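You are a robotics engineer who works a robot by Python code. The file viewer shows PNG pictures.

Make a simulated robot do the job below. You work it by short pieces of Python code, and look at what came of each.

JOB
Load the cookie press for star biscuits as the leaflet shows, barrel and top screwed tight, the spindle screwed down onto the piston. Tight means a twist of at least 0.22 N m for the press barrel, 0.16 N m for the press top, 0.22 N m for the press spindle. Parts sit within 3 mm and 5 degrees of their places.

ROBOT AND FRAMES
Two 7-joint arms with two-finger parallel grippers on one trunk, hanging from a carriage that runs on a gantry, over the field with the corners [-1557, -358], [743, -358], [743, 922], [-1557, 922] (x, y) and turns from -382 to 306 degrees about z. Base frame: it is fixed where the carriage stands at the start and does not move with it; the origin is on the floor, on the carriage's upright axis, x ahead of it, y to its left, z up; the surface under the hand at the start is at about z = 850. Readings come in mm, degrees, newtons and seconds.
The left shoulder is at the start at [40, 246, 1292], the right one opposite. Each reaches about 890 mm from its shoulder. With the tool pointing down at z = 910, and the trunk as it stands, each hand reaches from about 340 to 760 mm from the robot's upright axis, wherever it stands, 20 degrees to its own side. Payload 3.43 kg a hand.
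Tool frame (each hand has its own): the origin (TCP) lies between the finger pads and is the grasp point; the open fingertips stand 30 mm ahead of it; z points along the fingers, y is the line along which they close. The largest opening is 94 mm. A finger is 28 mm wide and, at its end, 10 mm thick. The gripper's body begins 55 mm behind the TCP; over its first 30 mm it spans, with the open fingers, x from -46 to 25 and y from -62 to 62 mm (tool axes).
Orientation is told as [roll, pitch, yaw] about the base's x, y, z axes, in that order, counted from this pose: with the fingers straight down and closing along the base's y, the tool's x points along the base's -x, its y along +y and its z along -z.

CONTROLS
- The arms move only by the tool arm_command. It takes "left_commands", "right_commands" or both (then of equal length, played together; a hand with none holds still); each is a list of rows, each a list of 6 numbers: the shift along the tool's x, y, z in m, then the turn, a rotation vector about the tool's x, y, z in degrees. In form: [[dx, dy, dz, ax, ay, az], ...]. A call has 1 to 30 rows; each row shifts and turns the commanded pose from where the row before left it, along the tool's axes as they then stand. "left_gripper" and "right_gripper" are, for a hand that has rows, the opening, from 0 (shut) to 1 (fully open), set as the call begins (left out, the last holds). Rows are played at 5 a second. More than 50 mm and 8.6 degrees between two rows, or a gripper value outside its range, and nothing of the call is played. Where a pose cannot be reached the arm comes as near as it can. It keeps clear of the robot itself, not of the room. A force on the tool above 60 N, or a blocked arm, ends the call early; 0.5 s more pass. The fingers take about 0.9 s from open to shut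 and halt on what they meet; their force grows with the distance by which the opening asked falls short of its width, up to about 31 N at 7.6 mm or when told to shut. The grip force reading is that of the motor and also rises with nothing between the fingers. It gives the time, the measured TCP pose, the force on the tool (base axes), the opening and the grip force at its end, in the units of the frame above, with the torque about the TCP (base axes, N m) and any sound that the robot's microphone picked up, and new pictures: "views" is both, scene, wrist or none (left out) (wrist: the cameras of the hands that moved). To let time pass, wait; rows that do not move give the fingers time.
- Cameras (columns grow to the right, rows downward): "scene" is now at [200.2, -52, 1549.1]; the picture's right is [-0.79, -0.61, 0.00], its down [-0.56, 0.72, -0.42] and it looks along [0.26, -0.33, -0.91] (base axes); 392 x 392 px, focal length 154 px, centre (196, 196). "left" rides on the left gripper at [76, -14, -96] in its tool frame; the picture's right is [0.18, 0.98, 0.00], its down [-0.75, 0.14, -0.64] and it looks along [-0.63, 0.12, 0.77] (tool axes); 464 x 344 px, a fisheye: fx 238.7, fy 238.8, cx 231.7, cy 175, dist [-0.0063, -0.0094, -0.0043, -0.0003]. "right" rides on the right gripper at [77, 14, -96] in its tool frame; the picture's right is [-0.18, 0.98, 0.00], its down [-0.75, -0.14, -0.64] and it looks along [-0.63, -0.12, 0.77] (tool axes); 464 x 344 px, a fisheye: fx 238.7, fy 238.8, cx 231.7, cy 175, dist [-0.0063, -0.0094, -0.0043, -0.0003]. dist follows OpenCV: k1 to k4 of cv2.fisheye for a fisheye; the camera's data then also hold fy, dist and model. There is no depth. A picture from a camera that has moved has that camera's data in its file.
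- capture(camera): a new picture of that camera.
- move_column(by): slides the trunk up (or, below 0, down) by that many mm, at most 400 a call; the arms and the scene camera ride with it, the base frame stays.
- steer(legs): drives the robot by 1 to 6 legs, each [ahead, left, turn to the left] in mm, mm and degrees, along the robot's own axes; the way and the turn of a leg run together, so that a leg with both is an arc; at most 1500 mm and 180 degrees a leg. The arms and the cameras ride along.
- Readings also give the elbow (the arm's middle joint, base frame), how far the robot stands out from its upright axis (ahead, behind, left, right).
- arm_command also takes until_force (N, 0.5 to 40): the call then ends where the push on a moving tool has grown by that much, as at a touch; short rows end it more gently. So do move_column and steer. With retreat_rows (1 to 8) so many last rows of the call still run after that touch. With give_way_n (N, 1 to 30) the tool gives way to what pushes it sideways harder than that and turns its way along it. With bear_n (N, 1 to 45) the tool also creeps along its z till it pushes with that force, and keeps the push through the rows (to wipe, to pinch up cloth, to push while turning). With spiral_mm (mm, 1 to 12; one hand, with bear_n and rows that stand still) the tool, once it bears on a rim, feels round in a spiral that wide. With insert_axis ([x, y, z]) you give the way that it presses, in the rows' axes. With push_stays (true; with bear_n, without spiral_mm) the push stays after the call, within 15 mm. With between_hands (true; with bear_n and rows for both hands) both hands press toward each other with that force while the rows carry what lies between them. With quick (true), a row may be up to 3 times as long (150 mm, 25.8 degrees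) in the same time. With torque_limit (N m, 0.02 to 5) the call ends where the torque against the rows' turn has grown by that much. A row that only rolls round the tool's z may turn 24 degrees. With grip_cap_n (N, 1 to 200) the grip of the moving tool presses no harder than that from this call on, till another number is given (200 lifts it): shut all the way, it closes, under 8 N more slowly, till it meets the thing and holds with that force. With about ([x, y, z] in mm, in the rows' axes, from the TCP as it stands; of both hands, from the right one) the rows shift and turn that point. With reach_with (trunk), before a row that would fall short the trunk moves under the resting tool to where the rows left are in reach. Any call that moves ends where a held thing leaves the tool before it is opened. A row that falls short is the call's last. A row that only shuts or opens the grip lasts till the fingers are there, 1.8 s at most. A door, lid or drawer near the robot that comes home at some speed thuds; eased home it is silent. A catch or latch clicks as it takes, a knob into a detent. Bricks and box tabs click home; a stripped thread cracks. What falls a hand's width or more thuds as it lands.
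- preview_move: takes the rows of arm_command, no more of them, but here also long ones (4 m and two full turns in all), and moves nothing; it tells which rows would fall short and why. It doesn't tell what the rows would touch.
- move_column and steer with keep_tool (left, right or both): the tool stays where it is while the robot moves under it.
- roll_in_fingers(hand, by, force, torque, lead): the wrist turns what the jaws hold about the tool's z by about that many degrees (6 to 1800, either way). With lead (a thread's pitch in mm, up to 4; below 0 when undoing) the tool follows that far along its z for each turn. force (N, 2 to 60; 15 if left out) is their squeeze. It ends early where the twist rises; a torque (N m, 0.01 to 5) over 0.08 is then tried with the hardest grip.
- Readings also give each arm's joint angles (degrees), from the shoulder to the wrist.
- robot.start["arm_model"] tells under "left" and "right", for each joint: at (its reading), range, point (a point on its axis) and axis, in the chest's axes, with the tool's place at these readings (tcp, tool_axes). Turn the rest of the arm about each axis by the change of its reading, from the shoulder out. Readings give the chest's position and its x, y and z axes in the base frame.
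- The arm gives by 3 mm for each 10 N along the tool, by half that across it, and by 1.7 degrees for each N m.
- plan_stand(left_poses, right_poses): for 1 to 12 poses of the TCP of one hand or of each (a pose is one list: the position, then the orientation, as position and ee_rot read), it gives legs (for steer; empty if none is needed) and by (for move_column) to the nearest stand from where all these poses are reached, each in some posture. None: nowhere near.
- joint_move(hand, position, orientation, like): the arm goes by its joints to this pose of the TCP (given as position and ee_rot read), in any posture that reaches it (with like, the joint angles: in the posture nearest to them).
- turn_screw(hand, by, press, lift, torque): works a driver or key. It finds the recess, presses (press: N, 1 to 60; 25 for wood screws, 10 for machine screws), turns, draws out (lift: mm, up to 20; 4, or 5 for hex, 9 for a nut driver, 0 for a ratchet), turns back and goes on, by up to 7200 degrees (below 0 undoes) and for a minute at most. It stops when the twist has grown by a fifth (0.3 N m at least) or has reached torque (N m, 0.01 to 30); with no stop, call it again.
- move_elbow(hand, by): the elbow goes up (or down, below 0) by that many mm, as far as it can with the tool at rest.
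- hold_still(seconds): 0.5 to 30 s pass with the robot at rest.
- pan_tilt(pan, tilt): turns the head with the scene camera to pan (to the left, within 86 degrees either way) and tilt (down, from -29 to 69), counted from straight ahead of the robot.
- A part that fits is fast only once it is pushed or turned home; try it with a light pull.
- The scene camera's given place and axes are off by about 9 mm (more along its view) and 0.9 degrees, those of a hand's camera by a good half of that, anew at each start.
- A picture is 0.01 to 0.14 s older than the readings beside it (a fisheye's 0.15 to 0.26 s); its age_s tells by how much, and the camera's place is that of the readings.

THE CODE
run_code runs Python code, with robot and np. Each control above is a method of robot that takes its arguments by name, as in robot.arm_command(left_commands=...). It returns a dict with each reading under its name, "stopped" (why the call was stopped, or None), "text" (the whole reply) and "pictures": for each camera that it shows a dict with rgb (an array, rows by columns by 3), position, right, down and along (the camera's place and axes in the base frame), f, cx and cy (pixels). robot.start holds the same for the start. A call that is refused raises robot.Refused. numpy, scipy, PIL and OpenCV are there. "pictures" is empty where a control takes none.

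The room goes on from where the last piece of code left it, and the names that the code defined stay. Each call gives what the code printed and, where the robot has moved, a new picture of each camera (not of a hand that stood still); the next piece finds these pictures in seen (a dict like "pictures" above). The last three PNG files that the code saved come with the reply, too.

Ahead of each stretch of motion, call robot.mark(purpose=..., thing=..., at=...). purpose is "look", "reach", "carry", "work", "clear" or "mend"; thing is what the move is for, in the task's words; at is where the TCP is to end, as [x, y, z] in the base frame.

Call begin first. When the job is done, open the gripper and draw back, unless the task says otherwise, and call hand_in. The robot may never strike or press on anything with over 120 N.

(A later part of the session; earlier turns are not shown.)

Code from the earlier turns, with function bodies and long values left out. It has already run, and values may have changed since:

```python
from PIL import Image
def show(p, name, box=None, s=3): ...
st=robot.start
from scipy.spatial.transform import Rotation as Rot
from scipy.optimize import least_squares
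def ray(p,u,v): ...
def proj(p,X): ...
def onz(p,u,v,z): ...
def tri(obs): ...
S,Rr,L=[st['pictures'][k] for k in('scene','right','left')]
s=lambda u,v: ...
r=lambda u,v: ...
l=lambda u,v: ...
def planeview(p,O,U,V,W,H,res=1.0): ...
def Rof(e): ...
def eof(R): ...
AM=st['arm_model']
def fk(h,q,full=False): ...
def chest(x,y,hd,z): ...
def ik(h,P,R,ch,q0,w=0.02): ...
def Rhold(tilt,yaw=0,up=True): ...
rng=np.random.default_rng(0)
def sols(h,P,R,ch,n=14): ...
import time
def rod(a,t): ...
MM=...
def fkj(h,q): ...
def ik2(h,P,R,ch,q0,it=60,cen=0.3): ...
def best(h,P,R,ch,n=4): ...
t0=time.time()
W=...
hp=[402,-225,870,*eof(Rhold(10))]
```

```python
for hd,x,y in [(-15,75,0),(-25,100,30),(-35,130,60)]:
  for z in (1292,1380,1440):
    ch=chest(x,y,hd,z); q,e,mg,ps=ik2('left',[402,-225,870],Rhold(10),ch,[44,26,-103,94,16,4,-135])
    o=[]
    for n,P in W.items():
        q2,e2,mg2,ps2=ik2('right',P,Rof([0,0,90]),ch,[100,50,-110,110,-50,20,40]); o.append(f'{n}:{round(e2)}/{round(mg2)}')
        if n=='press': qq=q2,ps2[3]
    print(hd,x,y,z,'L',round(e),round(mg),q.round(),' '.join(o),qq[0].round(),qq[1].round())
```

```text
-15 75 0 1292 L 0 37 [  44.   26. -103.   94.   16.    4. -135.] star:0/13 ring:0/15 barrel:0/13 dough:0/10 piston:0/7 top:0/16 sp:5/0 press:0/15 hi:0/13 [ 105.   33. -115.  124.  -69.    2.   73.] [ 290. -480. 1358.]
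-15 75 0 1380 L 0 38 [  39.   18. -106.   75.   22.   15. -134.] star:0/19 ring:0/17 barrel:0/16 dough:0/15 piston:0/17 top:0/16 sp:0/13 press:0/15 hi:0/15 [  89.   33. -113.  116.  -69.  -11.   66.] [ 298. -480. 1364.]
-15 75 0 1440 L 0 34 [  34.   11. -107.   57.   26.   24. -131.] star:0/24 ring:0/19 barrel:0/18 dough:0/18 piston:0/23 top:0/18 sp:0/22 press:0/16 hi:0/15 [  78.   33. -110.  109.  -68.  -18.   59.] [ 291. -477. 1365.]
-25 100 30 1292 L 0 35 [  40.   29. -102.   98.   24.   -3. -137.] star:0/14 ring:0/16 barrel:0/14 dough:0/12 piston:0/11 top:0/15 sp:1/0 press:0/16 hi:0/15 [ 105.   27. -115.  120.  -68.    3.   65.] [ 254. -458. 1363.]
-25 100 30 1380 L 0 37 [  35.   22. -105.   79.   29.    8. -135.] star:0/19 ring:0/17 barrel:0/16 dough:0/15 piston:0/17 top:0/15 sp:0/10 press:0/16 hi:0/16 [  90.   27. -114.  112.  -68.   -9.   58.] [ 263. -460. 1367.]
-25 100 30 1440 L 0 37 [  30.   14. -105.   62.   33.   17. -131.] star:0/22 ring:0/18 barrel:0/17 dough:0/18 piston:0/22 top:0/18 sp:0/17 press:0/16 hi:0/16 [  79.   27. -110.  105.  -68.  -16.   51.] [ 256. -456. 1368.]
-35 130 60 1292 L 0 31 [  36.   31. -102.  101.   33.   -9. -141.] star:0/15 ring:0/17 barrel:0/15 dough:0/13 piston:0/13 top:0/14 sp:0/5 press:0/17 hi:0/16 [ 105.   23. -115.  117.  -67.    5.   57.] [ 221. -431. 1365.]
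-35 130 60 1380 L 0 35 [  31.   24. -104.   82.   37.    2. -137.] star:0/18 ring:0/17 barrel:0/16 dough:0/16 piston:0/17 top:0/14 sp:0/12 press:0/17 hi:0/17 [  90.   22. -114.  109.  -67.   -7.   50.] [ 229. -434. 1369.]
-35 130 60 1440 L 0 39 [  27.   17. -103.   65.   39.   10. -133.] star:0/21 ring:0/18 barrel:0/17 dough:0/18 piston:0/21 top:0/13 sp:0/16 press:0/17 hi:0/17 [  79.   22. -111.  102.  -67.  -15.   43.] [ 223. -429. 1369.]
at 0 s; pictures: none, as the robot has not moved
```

```python
LOG=[]
def brief(r):
    ks=['stopped','time_s']+[f'{h}_{k}' for h in('left','right') for k in('position','ee_rot','ft_force','wrist_torque','width','gripper_force','joint angles')]
    print(r['text'])
    global cur; cur=r; LOG.append(r); return r
cur=st
robot.mark(purpose='reach',thing='star disc',at=[396,-467,1030])
r=robot.move_column(by=90); print(r['stopped'],r['right_position'])
r=brief(robot.steer(legs=[[80,20,-18]]))
```

```text
None [369.3, -545.1, 1249.4]
time_s: 3.3
left_position: [382.9, -104.1, 1250.2]
left_ee_rot: [0.0, 0.0, -18.2]
left_ft_force: [0.2, 0.2, 0.1]
left_wrist_torque: [0.02, -0.04, 0.0]
left_width: 94.3
left_gripper_force: 0.0
left_joint angles: [133.9, 9.5, -105.4, 121.2, -59.7, 32.9, -155.3]
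left_elbow: [441.9, 176.8, 1607.6]
right_position: [261.5, -625.8, 1250.4]
right_ee_rot: [0.0, 0.0, -18.1]
right_ft_force: [0.2, 0.3, 0.2]
right_wrist_torque: [-0.02, -0.03, 0.01]
right_width: 94.2
right_gripper_force: 0.1
right_joint angles: [-1.8, 121.8, -3.8, 104.8, -75.4, 29.1, 108.1]
right_elbow: [-14.6, -528.1, 1557.1]
trunk travel left (down, up): [-613.0, 168.0]
robot x, y, heading: [83.4, 5.2, -18.1]
stands out: [417.0, 94.0, 347.0, 611.0]
chest position: [82.5, 6.8, 1379.6]
chest axes: [[0.9502, -0.3116, 0.0001], [0.3116, 0.9502, 0.0], [-0.0001, 0.0, 1.0]]
head pan, tilt: [-52.2, 65.3]
at 3 s; pictures: scene, right, left
```

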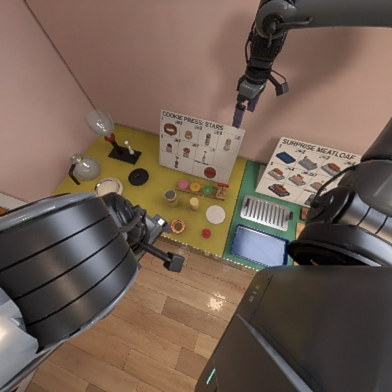

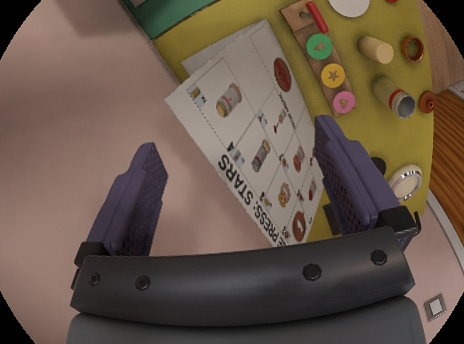

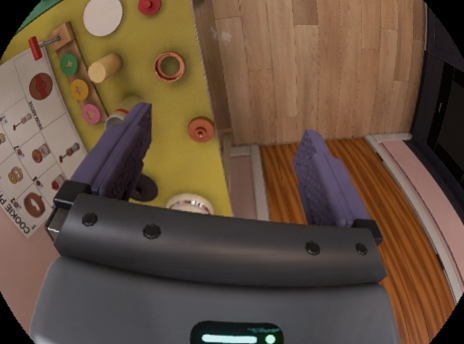

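```python
PICS=[('start',st['pictures'],st),('stand',dict(seen),cur)]
def pose(h,r=None):
    r=r or cur; return np.array(r[h+'_position'],float),Rof(r[h+'_ee_rot'])
def rows_to(P0,R0_,wps,step=40,ang=7.5,n=None):
    rows=[]; P,R=P0.copy(),R0_.copy()
    for k,(P1,R1) in enumerate(wps):
        P1=np.asarray(P1,float); rv=Rot.from_matrix(R.T@R1).as_rotvec()
        m=max(1,int(np.ceil(max(np.linalg.norm(P1-P)/step,np.degrees(np.linalg.norm(rv))/ang))))
        if n is not None: m=max(m,n[k])
        d=(P1-P)/m; dR=Rot.from_rotvec(rv/m).as_matrix()
        for i in range(m):
            rows.append([*(R.T@d/1000),*np.degrees(rv/m)]); R=R@dR
        P=P1
    return [[float(x) for x in r_] for r_ in rows]
P,R=pose('right')
rw=rows_to(P,R,[([340,-520,1170],Rof([0,0,-8])),([396,-462,1020],Rof([0,0,0]))])
print(robot.preview_move(right_commands=rw)['text'])
rw2=rows_to(P,R,[([340,-520,1170],Rof([0,0,-8])),([396,-462,1020],Rof([0,0,0])),([396,-462,900],Rof([0,0,0])),([396,-462,1020],Rof([0,0,0])),([402,-238,1000],Rof([0,0,70])),([402,-238,900],Rof([0,0,90]))],step=100,ang=30)
print(robot.preview_move(right_commands=rw2)['text'])
ch=chest(82.5,6.8,-18.1,1380)
q0=np.array(cur['right_joint angles']); q1,e,mg,ps=ik2('right',[396,-462,1020],Rof([0,0,0]),ch,[100,50,-110,110,-50,20,100]); print(q1,mg)
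for t in np.linspace(0,1,9):
    p,T,J,ps=fkj('right',q0+(q1-q0)*t); print((ch[0]+ch[1]@p).round(),eof(ch[1]@T).round(),(ch[0]+ch[1]@ps[3]).round(),(ch[0]+ch[1]@ps[5]).round())
P,R=pose('left')
lw=rows_to(P,R,[([402,-120,900],Rhold(10))]); print(len(lw))
print(robot.preview_move(left_commands=lw)['text'])
```

```text
every row is in reach
right hand would fall short: row 6, 7, 10, 11, 12 (row 6: joint 1, 2 at its end (1 is at the shoulder); short by 55.0 mm and 0.0 degrees; another posture of the arm reaches the last pose; with reach_with the robot looks for a place from which the rows are in reach)
[  89.8   59.8 -106.8  104.8  -73.6   -4.4  116.2] 10.416863748044975
[ 263. -626. 1251.] [ -0.  -0. -18.] [ -11. -526. 1556.] [ 263. -626. 1441.]
[ 233. -639. 1207.] [  4.  -1. -25.] [ -46. -540. 1513.] [ 223. -650. 1396.]
[ 224. -631. 1154.] [  9.  -1. -28.] [ -62. -552. 1465.] [ 208. -655. 1342.]
[ 236. -606. 1103.] [ 13.   0. -28.] [ -58. -562. 1417.] [ 217. -643. 1288.]
[ 263. -570. 1061.] [ 15.   1. -26.] [ -35. -570. 1377.] [ 246. -617. 1244.]
[ 299. -530. 1032.] [ 16.   2. -21.] [   1. -576. 1350.] [ 286. -580. 1215.]
[ 335. -494. 1016.] [ 14.   1. -14.] [  47. -577. 1339.] [ 328. -538. 1201.]
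[ 368. -469. 1012.] [ 8.  1. -7.] [  97. -574. 1346.] [ 366. -497. 1200.]
[ 396. -462. 1020.] [-0.  0.  0.] [ 144. -565. 1370.] [ 396. -462. 1210.]
17
every row is in reach
at 3 s; pictures: scene
```

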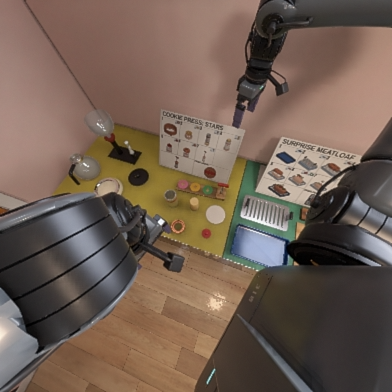

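```python
def simjoint(h,qa,qb,n=9):
    for t in np.linspace(0,1,n):
        p,T,J,ps=fkj(h,qa+(qb-qa)*t); print((ch[0]+ch[1]@p).round(),eof(ch[1]@T).round(),(ch[0]+ch[1]@ps[3]).round(),(ch[0]+ch[1]@ps[5]).round())
qa,e,mg,ps=ik2('right',[330,-500,1230],Rof([0,0,-10]),ch,q0,cen=0.05); print(qa,e,mg)
q1,e,mg,ps=ik2('right',[396,-455,1050],Rof([0,0,0]),ch,[100,50,-110,110,-50,20,100]); print(q1,mg)
simjoint('right',qa,q1)
print()
q1b,e,mg,ps=ik2('right',[396,-430,1130],Rof([0,0,0]),ch,[100,50,-110,110,-50,20,100]); print(q1b,mg)
simjoint('right',q0,q1b)
S2,R2,L2=[seen[k] for k in('scene','right','left')] if 'right' in seen else [PICS[1][1][k] for k in('scene','right','left')]
show(S2,'a.png',(130,100,260,260),8); show(L2,'b.png',(0,0,240,240),5); show(R2,'c.png',(150,0,464,240),4)
```

```text
[-15.8 128.5  13.5 120.  -64.8  28.3 128.5] 1.8213769246665195e-13 18.519162571703276
[  96.4   59.8 -110.1  107.9  -75.2   -1.3  119.3] 8.80539209503236
[ 330. -500. 1230.] [ -0.   0. -10.] [  47. -515. 1580.] [ 330. -500. 1420.]
[ 294. -551. 1218.] [  3.  -4. -21.] [ -13. -531. 1547.] [ 278. -556. 1407.]
[ 270. -570. 1183.] [  9.  -5. -28.] [ -51. -544. 1498.] [ 243. -588. 1370.]
[ 267. -563. 1138.] [ 14.  -4. -31.] [ -62. -557. 1444.] [ 233. -596. 1322.]
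[ 284. -535. 1095.] [ 18.  -2. -30.] [ -47. -567. 1394.] [ 250. -583. 1276.]
[ 314. -498. 1063.] [ 19.  -1. -25.] [ -11. -575. 1360.] [ 285. -554. 1243.]
[ 345. -464. 1045.] [ 17.  -1. -17.] [  40. -578. 1346.] [ 327. -517. 1227.]
[ 373. -446. 1040.] [11. -1. -8.] [  94. -575. 1357.] [ 366. -481. 1227.]
[ 396. -455. 1050.] [ 0.  0. -0.] [ 144. -565. 1391.] [ 396. -455. 1240.]

[ 113.6   57.5 -117.3  114.9  -78.4    8.3  127.2] 5.612054744098884
[ 263. -626. 1251.] [ -0.  -0. -18.] [ -11. -526. 1556.] [ 263. -626. 1441.]
[ 232. -629. 1211.] [  6.  -1. -26.] [ -52. -538. 1511.] [ 220. -646. 1400.]
[ 231. -607. 1165.] [ 13.  -1. -29.] [ -69. -551. 1459.] [ 209. -644. 1350.]
[ 254. -569. 1126.] [ 19.   1. -28.] [ -60. -562. 1411.] [ 227. -624. 1306.]
[ 290. -522. 1101.] [ 22.   1. -24.] [ -30. -572. 1376.] [ 265. -590. 1277.]
[ 329. -476. 1092.] [ 22.   1. -18.] [  15. -578. 1361.] [ 310. -546. 1268.]
[ 360. -439. 1095.] [ 19.   1. -11.] [  65. -579. 1369.] [ 351. -500. 1275.]
[ 382. -422. 1108.] [11.  0. -4.] [ 111. -573. 1400.] [ 380. -459. 1294.]
[ 396. -430. 1130.] [-0.  0.  0.] [ 145. -557. 1449.] [ 396. -430. 1320.]
at 3 s; pictures: a.png, b.png, c.png
```

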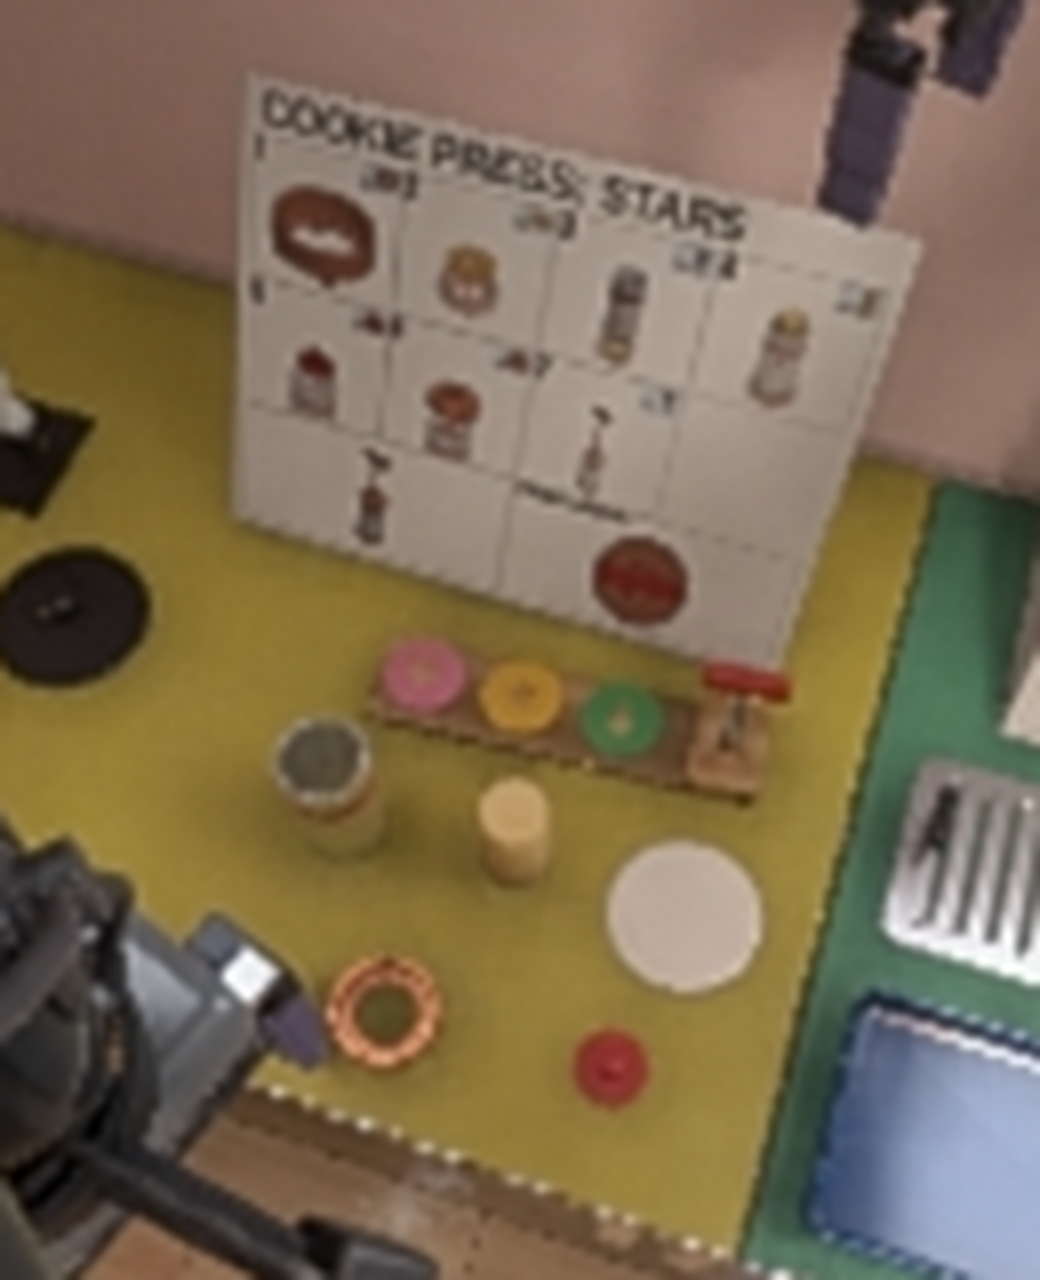

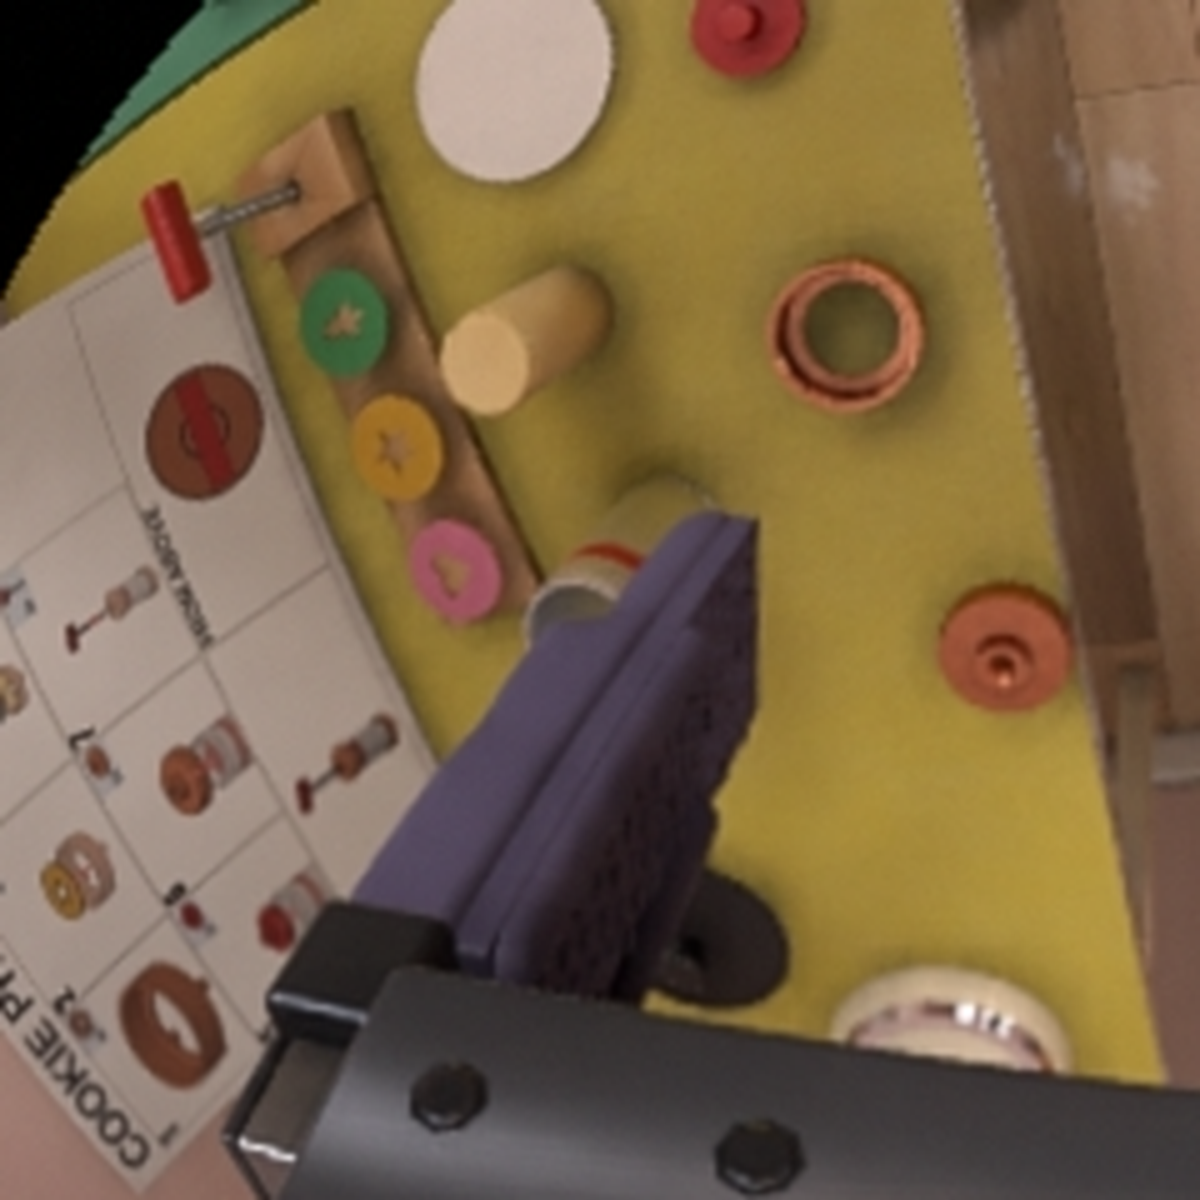

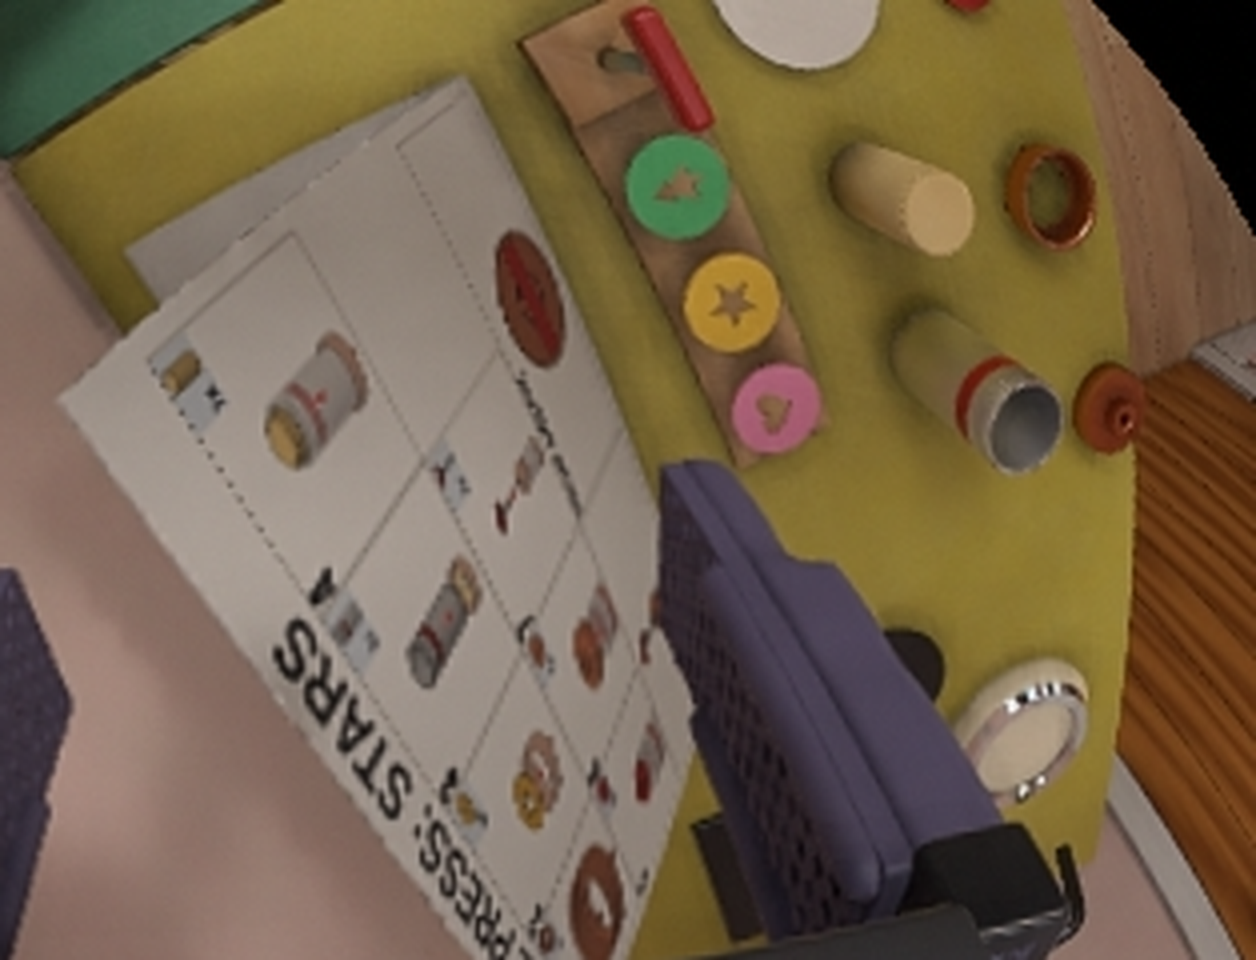

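```python
s2=lambda u,v:(S2,130+u/8-.5,100+v/8-.5)
l2=lambda u,v:(L2,u/5-.5,v/5-.5)
r2=lambda u,v:(R2,150+u/4-.5,v/4-.5)
for p,c in ((S,'scene'),(S2,'scene'),(Rr,'right'),(R2,'right'),(L,'left'),(L2,'left')): p['cam']=c
OBS=dict(ring=[s(585,756),r(1207,208),l(413,350),s2(386,1010),l2(845,336),r2(1055,199)],
 barreltop=[s(592,579),r(1122,390),l(162,568),s2(322,760),r2(1022,429)],
 dough=[s(704,650),r(1089,162),l(127,320),s2(514,810),l2(484,362),r2(940,214)],
 star=[s(731,591),r(859,204),l(84,341),s2(522,695),l2(397,448),r2(732,302)],
 heart=[s(674,561),r(879,318),l(111,450),s2(425,674),l2(455,572),r2(776,408)],
 tree=[s(792,624),r(834,80),l(68,227),s2(622,718),l2(344,322),r2(677,187)],
 piston=[s(718,836),l(388,53),s2(611,1070),l2(737,21)],
 top=[s(431,685),r(1214,426),l2(1001,668),r2(1127,418)],
 plate=[s(797,759),s2(686,916),l2(514,77)],
 handle=[s(886,608),s2(746,682),l2(176,242),r2(668,68)],
 leafTR=[s(1100,325),s2(921,240),r2(59,400)],
 leafTL=[s(675,135),s2(249,72),l2(141,1195)],
 leafBR=[s(912,618),l2(220,205),r2(467,76)],
 leafBL=[s(588,440),r(770,560),l(116,663),s2(233,517)],
 above=[s(832,541),r(650,146),s2(640,580),l2(205,432),r2(530,299)],
 blockc=[s(868,698),l2(350,107),s2(752,803)],
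)
def corr(p,c):
    B=np.c_[p['right'],p['down'],p['along']]
    q=dict(p); q['position']=p['position']+B@c[:3]; B=B@Rot.from_rotvec(np.radians(c[3:])).as_matrix()
    q['right'],q['down'],q['along']=B.T; return q
CAL={c:np.zeros(6) for c in('scene','left','right')}
def BA(OBS,extra=None):
    names=list(OBS); cams=['scene','left','right']
    x0=np.r_[np.concatenate([CAL[c] for c in cams]),np.concatenate([tri(OBS[n])[0] for n in names])]
    def f(x):
        cal={c:x[6*i:6*i+6] for i,c in enumerate(cams)}; res=[]; cache={}
        for i,n in enumerate(names):
            for p,u,v in OBS[n]:
                if id(p) not in cache: cache[id(p)]=corr(p,cal[p['cam']])
                res+=list((proj(cache[id(p)],x[18+3*i:21+3*i])-[u,v])/0.6)
        for c in cams:
            k=1 if c=='scene' else 0.55
            res+=list(cal[c][:3]/(6*k))+list(cal[c][3:]/(0.6*k))
        if extra: res+=list(extra(cal))
        return np.array(res)
    o=least_squares(f,x0,loss='soft_l1')
    print('cost',o.cost,len(o.fun))
    return {c:o.x[6*i:6*i+6] for i,c in enumerate(cams)},{n:o.x[18+3*i:21+3*i] for i,n in enumerate(names)}
cal,PT=BA(OBS); print(cal)
for n in PT: print(n,PT[n],[np.abs(proj(corr(p,cal[p['cam']]),PT[n])-[u,v]).max().round(1) for p,u,v in OBS[n]])
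for o in (l2(952,0),l2(1030,400),l2(1165,1080),l(575,50),l(556,400),r2(1135,500),r(1258,200),s2(500,1160)):
    print(onz(corr(o[0],cal[o[0]['cam']]),o[1],o[2],850))
```

```text
Traceback (most recent call last):
  File "code13", line 6, in <module>
    OBS=dict(ring=[s(585,756),r(1207,208),l(413,350),s2(386,1010),l2(845,336),r2(1055,199)],
                              ~^^^^^^^^^^
TypeError: 'dict' object is not callable
at 3 s; pictures: none, as the robot has not moved
```

```python
s1=lambda u,v:(S,70+u/5-.5,50+v/5-.5)
r1=lambda u,v:(Rr,u/3-.5,v/3-.5)
l1=lambda u,v:(L,u/4-.5,v/4-.5)
OBS=dict(ring=[s1(585,756),r1(1207,208),l1(413,350),s2(386,1010),l2(845,336),r2(1055,199)],
 barreltop=[s1(592,579),r1(1122,390),l1(162,568),s2(322,760),r2(1022,429)],
 dough=[s1(704,650),r1(1089,162),l1(127,320),s2(514,810),l2(484,362),r2(940,214)],
 star=[s1(731,591),r1(859,204),l1(84,341),s2(522,695),l2(397,448),r2(732,302)],
 heart=[s1(674,561),r1(879,318),l1(111,450),s2(425,674),l2(455,572),r2(776,408)],
 tree=[s1(792,624),r1(834,80),l1(68,227),s2(622,718),l2(344,322),r2(677,187)],
 piston=[s1(718,836),l1(388,53),s2(611,1070),l2(737,21)],
 top=[s1(431,685),r1(1214,426),l2(1001,668),r2(1127,418)],
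 plate=[s1(797,759),s2(686,916),l2(514,77)],
 handle=[s1(886,608),s2(746,682),l2(176,242),r2(668,68)],
 leafTR=[s1(1100,325),s2(921,240),r2(59,400)],
 leafTL=[s1(675,135),s2(249,72),l2(141,1195)],
 leafBR=[s1(912,618),l2(220,205),r2(467,76)],
 leafBL=[s1(588,440),r1(770,560),l1(116,663),s2(233,517)],
 above=[s1(832,541),r1(650,146),s2(640,580),l2(205,432),r2(530,299)],
 blockc=[s1(868,698),l2(350,107),s2(752,803)],
)
def corr(p,c):
    B=np.c_[p['right'],p['down'],p['along']]
    q=dict(p); q['position']=p['position']+B@c[:3]; B=B@Rot.from_rotvec(np.radians(c[3:])).as_matrix()
    q['right'],q['down'],q['along']=B.T; return q
CAL={c:np.zeros(6) for c in('scene','left','right')}
def BA(OBS,extra=None):
    names=list(OBS); cams=['scene','left','right']
    x0=np.r_[np.concatenate([CAL[c] for c in cams]),np.concatenate([tri(OBS[n])[0] for n in names])]
    def f(x):
        cal={c:x[6*i:6*i+6] for i,c in enumerate(cams)}; res=[]; cache={}
        for i,n in enumerate(names):
            for p,u,v in OBS[n]:
                if id(p) not in cache: cache[id(p)]=corr(p,cal[p['cam']])
                res+=list((proj(cache[id(p)],x[18+3*i:21+3*i])-[u,v])/0.6)
        for c in cams:
            k=1 if c=='scene' else 0.55
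            res+=list(cal[c][:3]/(6*k))+list(cal[c][3:]/(0.6*k))
        if extra: res+=list(extra(cal))
        return np.array(res)
    o=least_squares(f,x0,loss='soft_l1')
    print('cost',o.cost,len(o.fun))
    return {c:o.x[6*i:6*i+6] for i,c in enumerate(cams)},{n:o.x[18+3*i:21+3*i] for i,n in enumerate(names)}
cal,PT=BA(OBS); print(cal)
for n in PT: print(n,PT[n],np.array([np.abs(proj(corr(p,cal[p['cam']]),PT[n])-[u,v]).max() for p,u,v in OBS[n]]))
for o in (l2(952,0),l2(1030,400),l2(1165,1080),l1(575,50),l1(556,400),r2(1135,500),r1(1258,200),s2(500,1160)):
    print(onz(corr(o[0],cal[o[0]['cam']]),o[1],o[2],850))
```

```text
cost 21.186404084175543 160
{'scene': array([-0.4,  6.8, 11.3, -0.7,  0. ,  0.3]), 'left': array([-0.1,  2.6, -2.9, -0.1, -0.4, -0.1]), 'right': array([-3.1, -1.4,  0.2,  0.5,  0.2, -0.4])}
ring [ 398.2 -236.5  880.6] [0.1 0.3 0.3 0.1 0.1 0.4]
barreltop [ 472.5 -346.7  967.3] [0.2 0.4 0.1 0.2 0.6]
dough [ 358.5 -361.6  942.9] [0.2 0.1 0.1 0.1 0.3 0.2]
star [ 390.3 -465.6  883. ] [0.5 0.2 0.1 0.1 0.1 0. ]
heart [ 459.  -459.5  882.9] [0.2 0.3 0.  0.  0.3 0.1]
tree [ 322.  -471.2  881.8] [0.3 0.3 0.2 0.1 0.1 0.3]
piston [ 258.5 -248.3  884.5] [0.5 0.3 0.5 0.5]
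top [ 558.9 -202.4  887.8] [0.2 0.5 0.  0.5]
plate [ 243.6 -363.1  856.1] [0.  0.3 0.2]
handle [ 250.9 -478.1  967.6] [0.1 0.2 0.1 0.1]
leafTR [ 234.8 -694.6 1116.4] [0.1 0.2 0. ]
leafTL [ 642.2 -688.2 1121.9] [0.5 0.5 0.5]
leafBR [ 233.  -542.   867.5] [2.4 0.4 0.2]
leafBL [ 643.1 -543.2  867.8] [0.3 0.2 0.8 0.4]
above [ 339.8 -565.7  903.3] [0.3 0.1 0.1 0.1 0.1]
blockc [ 220.8 -454.   855.5] [1.2 0.2 0.3]
[ 269.5 -173.3  850. ]
[ 448.6 -172.3  850. ]
[ 890.  -172.5  850. ]
[ 262.9 -175.   850. ]
[ 431.3 -175.7  850. ]
[ 663.7 -160.7  850. ]
[ 399.2 -161.5  850. ]
[ 304.5 -179.9  850. ]
at 3 s; pictures: none, as the robot has not moved
```

```python
CAL=cal
q1b,e,mg,ps=ik2('right',[390,-440,1115],Rof([0,0,0]),ch,[100,50,-110,110,-50,20,100]); print(q1b,mg)
robot.mark(purpose='reach',thing='star disc',at=[390,-465,905])
brief(robot.joint_move(hand='right',position=[390,-440,1115],orientation=[0,0,0],like=[float(x) for x in q1b]))
```

```text
[ 110.6   59.5 -116.1  114.4  -78.4    6.1  125.1] 5.643466453597483
time_s: 7.7
left_position: [383.2, -104.4, 1250.2]
left_ee_rot: [0.0, 0.0, -18.3]
left_ft_force: [-0.4, 0.1, -0.1]
left_wrist_torque: [-0.01, -0.01, -0.02]
left_width: 94.3
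left_gripper_force: 0.0
left_joint angles: [133.8, 9.6, -105.2, 121.2, -60.0, 32.9, -155.3]
left_elbow: [441.5, 175.1, 1605.8]
right_position: [389.9, -440.1, 1116.1]
right_ee_rot: [0.4, -0.2, -0.1]
right_ft_force: [-0.2, -0.6, 0.0]
right_wrist_torque: [0.03, -0.02, 0.01]
right_width: 94.2
right_gripper_force: 0.0
right_joint angles: [110.2, 59.6, -115.3, 114.2, -78.6, 6.2, 124.9]
right_elbow: [134.8, -560.4, 1433.2]
trunk travel left (down, up): [-613.0, 168.0]
robot x, y, heading: [83.7, 5.2, -18.1]
stands out: [486.0, 94.0, 347.0, 603.0]
chest position: [81.1, 6.4, 1377.9]
chest axes: [[0.9501, -0.3121, 0.0], [0.3121, 0.9501, -0.0001], [0.0, 0.0001, 1.0]]
head pan, tilt: [-52.2, 65.3]
at 8 s; pictures: scene, right
```

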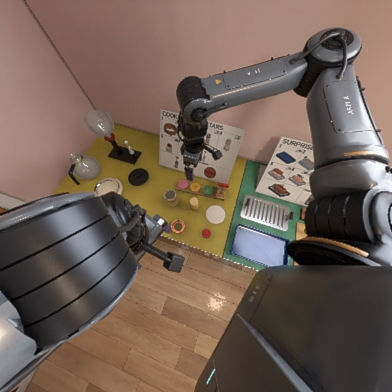

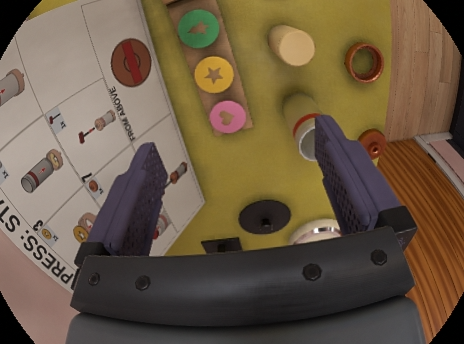

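```python
def keep(tag,pics=None,r=None):
    d=dict(pics if pics is not None else seen)
    for k,p in d.items(): p['cam']=k
    PICS.append((tag,d,r or cur)); return d
R3=keep('above')['right']
def pad(a,n): return a+[[0.]*6]*(n-len(a))
lw=rows_to(*pose('left'),[([398,-135,895],Rhold(10))],n=[18])
rw=rows_to(*pose('right'),[([390,-465,965],Rof([0,0,-18]))],n=[18])
print(robot.preview_move(left_commands=lw,right_commands=rw)['text'])
robot.mark(purpose='reach',thing='star disc (right hand) and ring (left hand)',at=[390,-465,905])
brief(robot.arm_command(left_commands=lw,right_commands=rw,right_gripper=0.8,left_gripper=1.0))
```

```text
every row is in reach
time_s: 11.8
left_position: [397.8, -134.0, 895.9]
left_ee_rot: [-0.4, 79.9, 89.8]
left_ft_force: [0.4, 0.0, 0.1]
left_wrist_torque: [-0.01, 0.0, -0.02]
left_width: 94.3
left_gripper_force: 0.0
left_joint angles: [39.1, 35.0, -109.5, 92.8, 27.0, 12.8, -137.2]
left_elbow: [421.4, 333.2, 1144.4]
right_position: [391.0, -464.4, 963.0]
right_ee_rot: [-0.3, 0.4, -17.8]
right_ft_force: [0.6, -1.0, -0.2]
right_wrist_torque: [-0.02, 0.01, 0.01]
right_width: 75.0
right_gripper_force: 0.0
right_joint angles: [92.6, 55.4, -121.9, 101.2, -60.9, -4.0, 133.8]
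right_elbow: [165.0, -558.0, 1371.4]
left joints allow a turn about the tool's z of: [50.0, -360.0]
right joints allow a turn about the tool's z of: [40.0, -310.0]
trunk travel left (down, up): [-613.0, 168.0]
robot x, y, heading: [83.7, 5.2, -18.1]
stands out: [504.0, 94.0, 496.0, 592.0]
chest position: [81.6, 6.6, 1380.4]
chest axes: [[0.9501, -0.3121, 0.0002], [0.3121, 0.9501, 0.0], [-0.0002, 0.0, 1.0]]
head pan, tilt: [-52.2, 65.3]
at 12 s; pictures: scene, right, left
```

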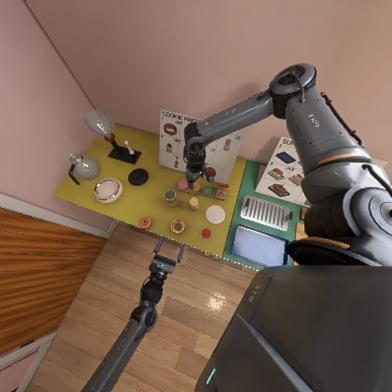

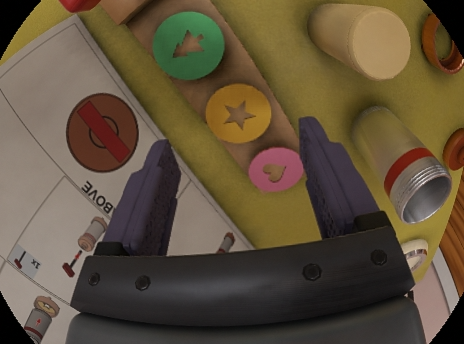

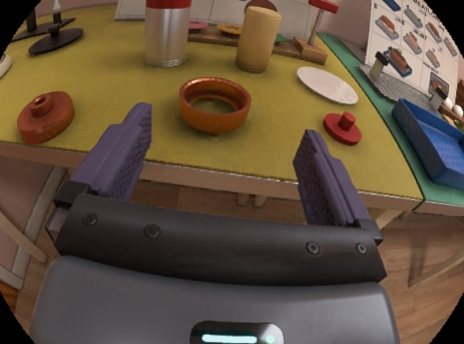

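```python
d=keep('near'); R4,L4,S4=d['right'],d['left'],d['scene']
show(R4,'a.png',(120,0,464,240),4); show(L4,'b.png',(0,0,380,160),4); show(R3,'c.png',(150,0,420,180),5)
```

```text
at 12 s; pictures: a.png, b.png, c.png
```

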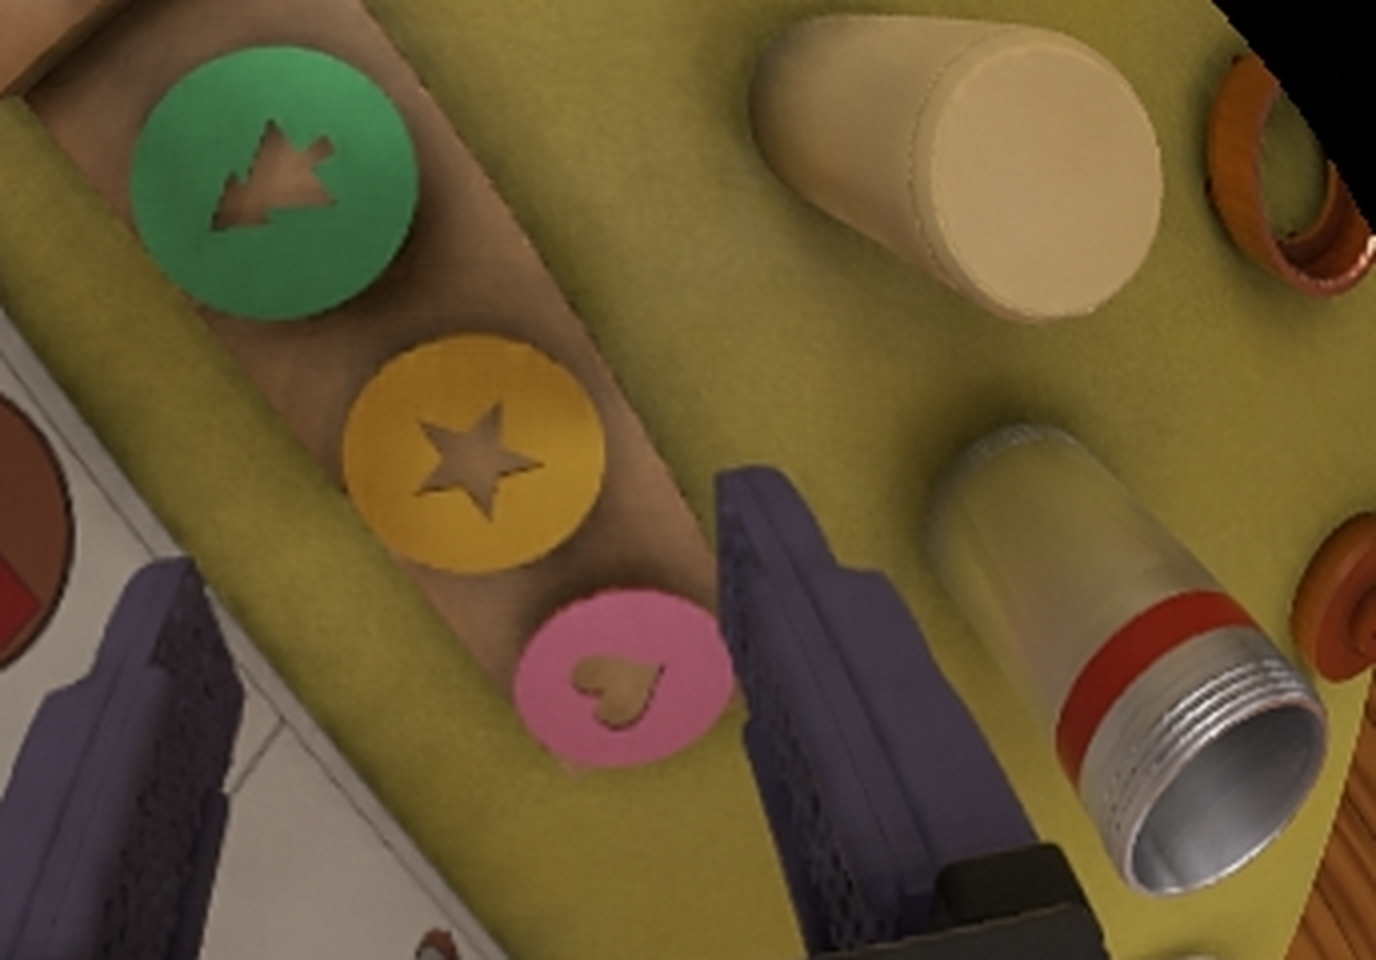

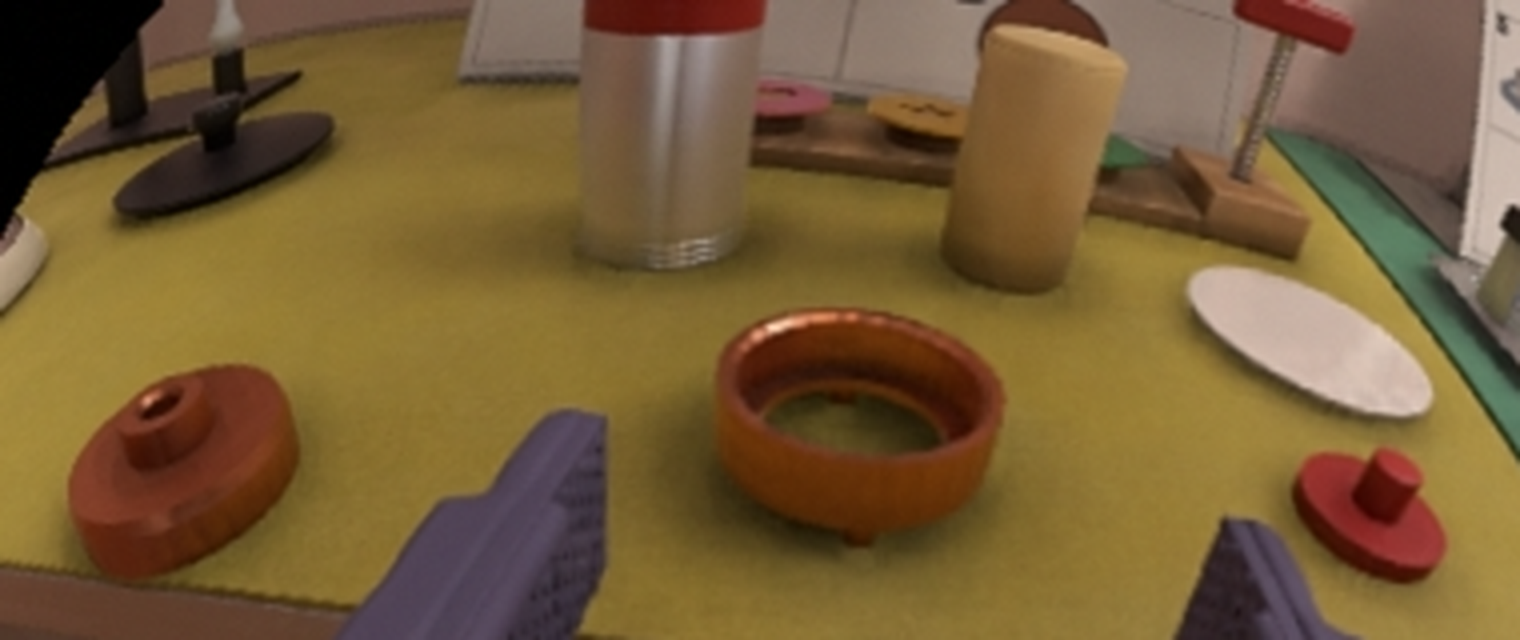

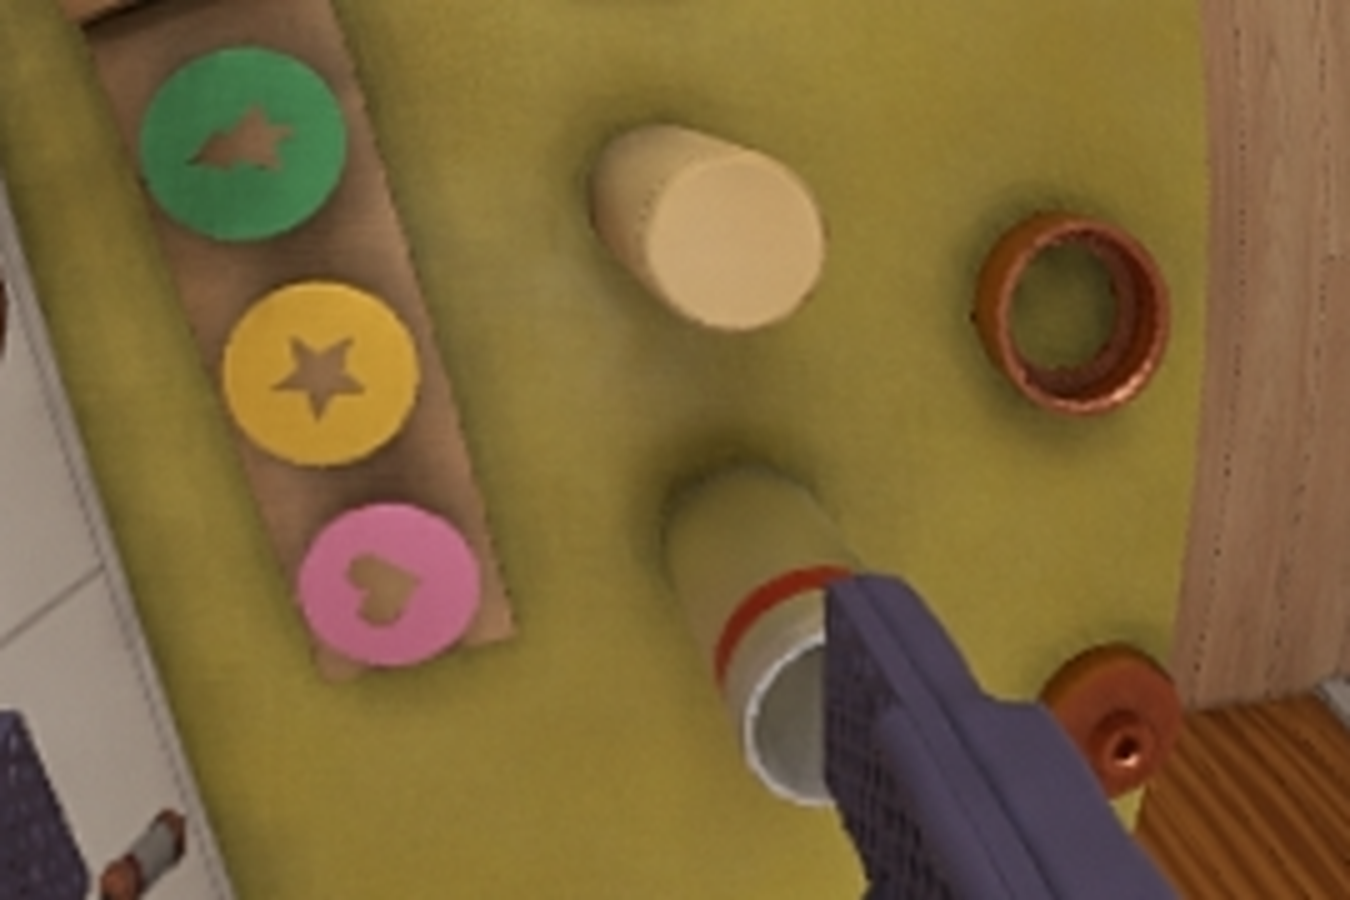

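```python
from scipy.ndimage import map_coordinates, gaussian_filter
from PIL import ImageDraw
np.set_printoptions(suppress=True,precision=2,linewidth=170)
def C(p): return corr(p,CAL[p['cam']])
def circ(c,a): return np.stack([c[0]+c[3]*np.cos(a),c[1]+c[3]*np.sin(a),c[2]+0*a],-1)
def rays(p,uv):
    x=(uv[:,0]-p['cx'])/p['f']; y=(uv[:,1]-p['cy'])/p.get('fy',p['f'])
    if p.get('model')=='fisheye':
        td=np.hypot(x,y); th=td.copy(); k=p['dist']
        for _ in range(12): th=td/(1+k[0]*th**2+k[1]*th**4+k[2]*th**6+k[3]*th**8)
        d=np.c_[np.sin(th)*x/td,np.sin(th)*y/td,np.cos(th)]
    else: d=np.c_[x,y,np.ones(len(x))]
    return d@np.array([p['right'],p['down'],p['along']])
def edges(p,c,arc=(0,360),w=2.5,n=60,pc=None,minstr=4,X=None):
    pc=pc or C(p); a=np.radians(np.linspace(arc[0],arc[1],max(6,int(n*(arc[1]-arc[0])/360)),endpoint=False))
    f=X or (lambda a:circ(c,a))
    q=proj(pc,f(a)); t=proj(pc,f(a+1e-3))-q; t/=np.linalg.norm(t,axis=1)[:,None]; nr=np.c_[t[:,1],-t[:,0]]
    ss=np.arange(-w-.5,w+.51,.125); im=p['rgb'].astype(float); H,Wd=im.shape[:2]
    pr=0
    for o in (-.7,0,.7):
        G=q[:,None]+ss[None,:,None]*nr[:,None]+o*t[:,None]
        pr=pr+np.stack([map_coordinates(im[...,k],[G[...,1],G[...,0]],order=3,mode='nearest') for k in range(3)],-1)/3
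    g=np.linalg.norm(pr[:,8:]-pr[:,:-8],axis=-1); sm=ss[4:-4]; i=g.argmax(1)
    ok=(i>0)&(i<len(sm)-1)&(g.max(1)>minstr)&(q[:,0]>3)&(q[:,0]<Wd-4)&(q[:,1]>3)&(q[:,1]<H-4)
    return (q+sm[i][:,None]*nr)[ok],a[ok]
def cres(pc,f,uv,a):
    a=a.copy()
    for _ in range(2):
        q=proj(pc,f(a)); t=(proj(pc,f(a+1e-3))-q)/1e-3
        a=a+np.clip(((uv-q)*t).sum(1)/(t*t).sum(1),-.15,.15)
    q=proj(pc,f(a)); t=proj(pc,f(a+1e-3))-q; t/=np.linalg.norm(t,axis=1)[:,None]
    return (uv-q)[:,0]*t[:,1]-(uv-q)[:,1]*t[:,0]
def overlay(p,name,box,s=4,circles=(),pts=(),uv=(),pc=None,curves=()):
    pc=pc or C(p); im=Image.fromarray(p['rgb']).crop(box); im=im.resize((int(im.width*s),int(im.height*s)),Image.LANCZOS); D=ImageDraw.Draw(im)
    T=lambda q:((q[0]+.5-box[0])*s,(q[1]+.5-box[1])*s)
    for c in circles:
        for q in proj(pc,circ(c,np.linspace(0,2*np.pi,72))): x,y=T(q); D.ellipse([x-1,y-1,x+1,y+1],fill=(0,255,255))
    for cv_ in curves:
        for q in proj(pc,cv_): x,y=T(q); D.ellipse([x-1,y-1,x+1,y+1],fill=(0,255,0))
    for X in pts: x,y=T(proj(pc,X)); D.line([x-6,y,x+6,y],fill=(0,255,0)); D.line([x,y-6,x,y+6],fill=(0,255,0))
    for q in uv: x,y=T(q); D.ellipse([x-1.5,y-1.5,x+1.5,y+1.5],fill=(255,0,255))
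    if name: im.save(name)
    return im
CI=dict(star=[390.3,-465.6,883,25.5],heart=[459,-459.5,883,25.5],tree=[322,-471.2,883,25.5],ring=[398.2,-236.5,880.6,32.5],barrel=[472.5,-346.7,967.3,27],dough=[358.5,-361.6,943,21.5],plate=[243.6,-363.1,856,50],top=[558.9,-202.4,874,30],piston=[258.5,-248.3,863,23.5])
def tips(h,r_):
    P,R=pose(h,r_); w=r_[h+'_width']/2
    return [P+R@np.array([x,y,z]) for x in(-14,14) for y in(-w,w) for z in (30,)]
overlay(R4,'a.png',(120,0,464,240),4,CI.values(),tips('right',cur)); overlay(L4,'b.png',(0,0,380,190),4,CI.values(),tips('left',cur))
```

```text
at 12 s; pictures: a.png, b.png
```

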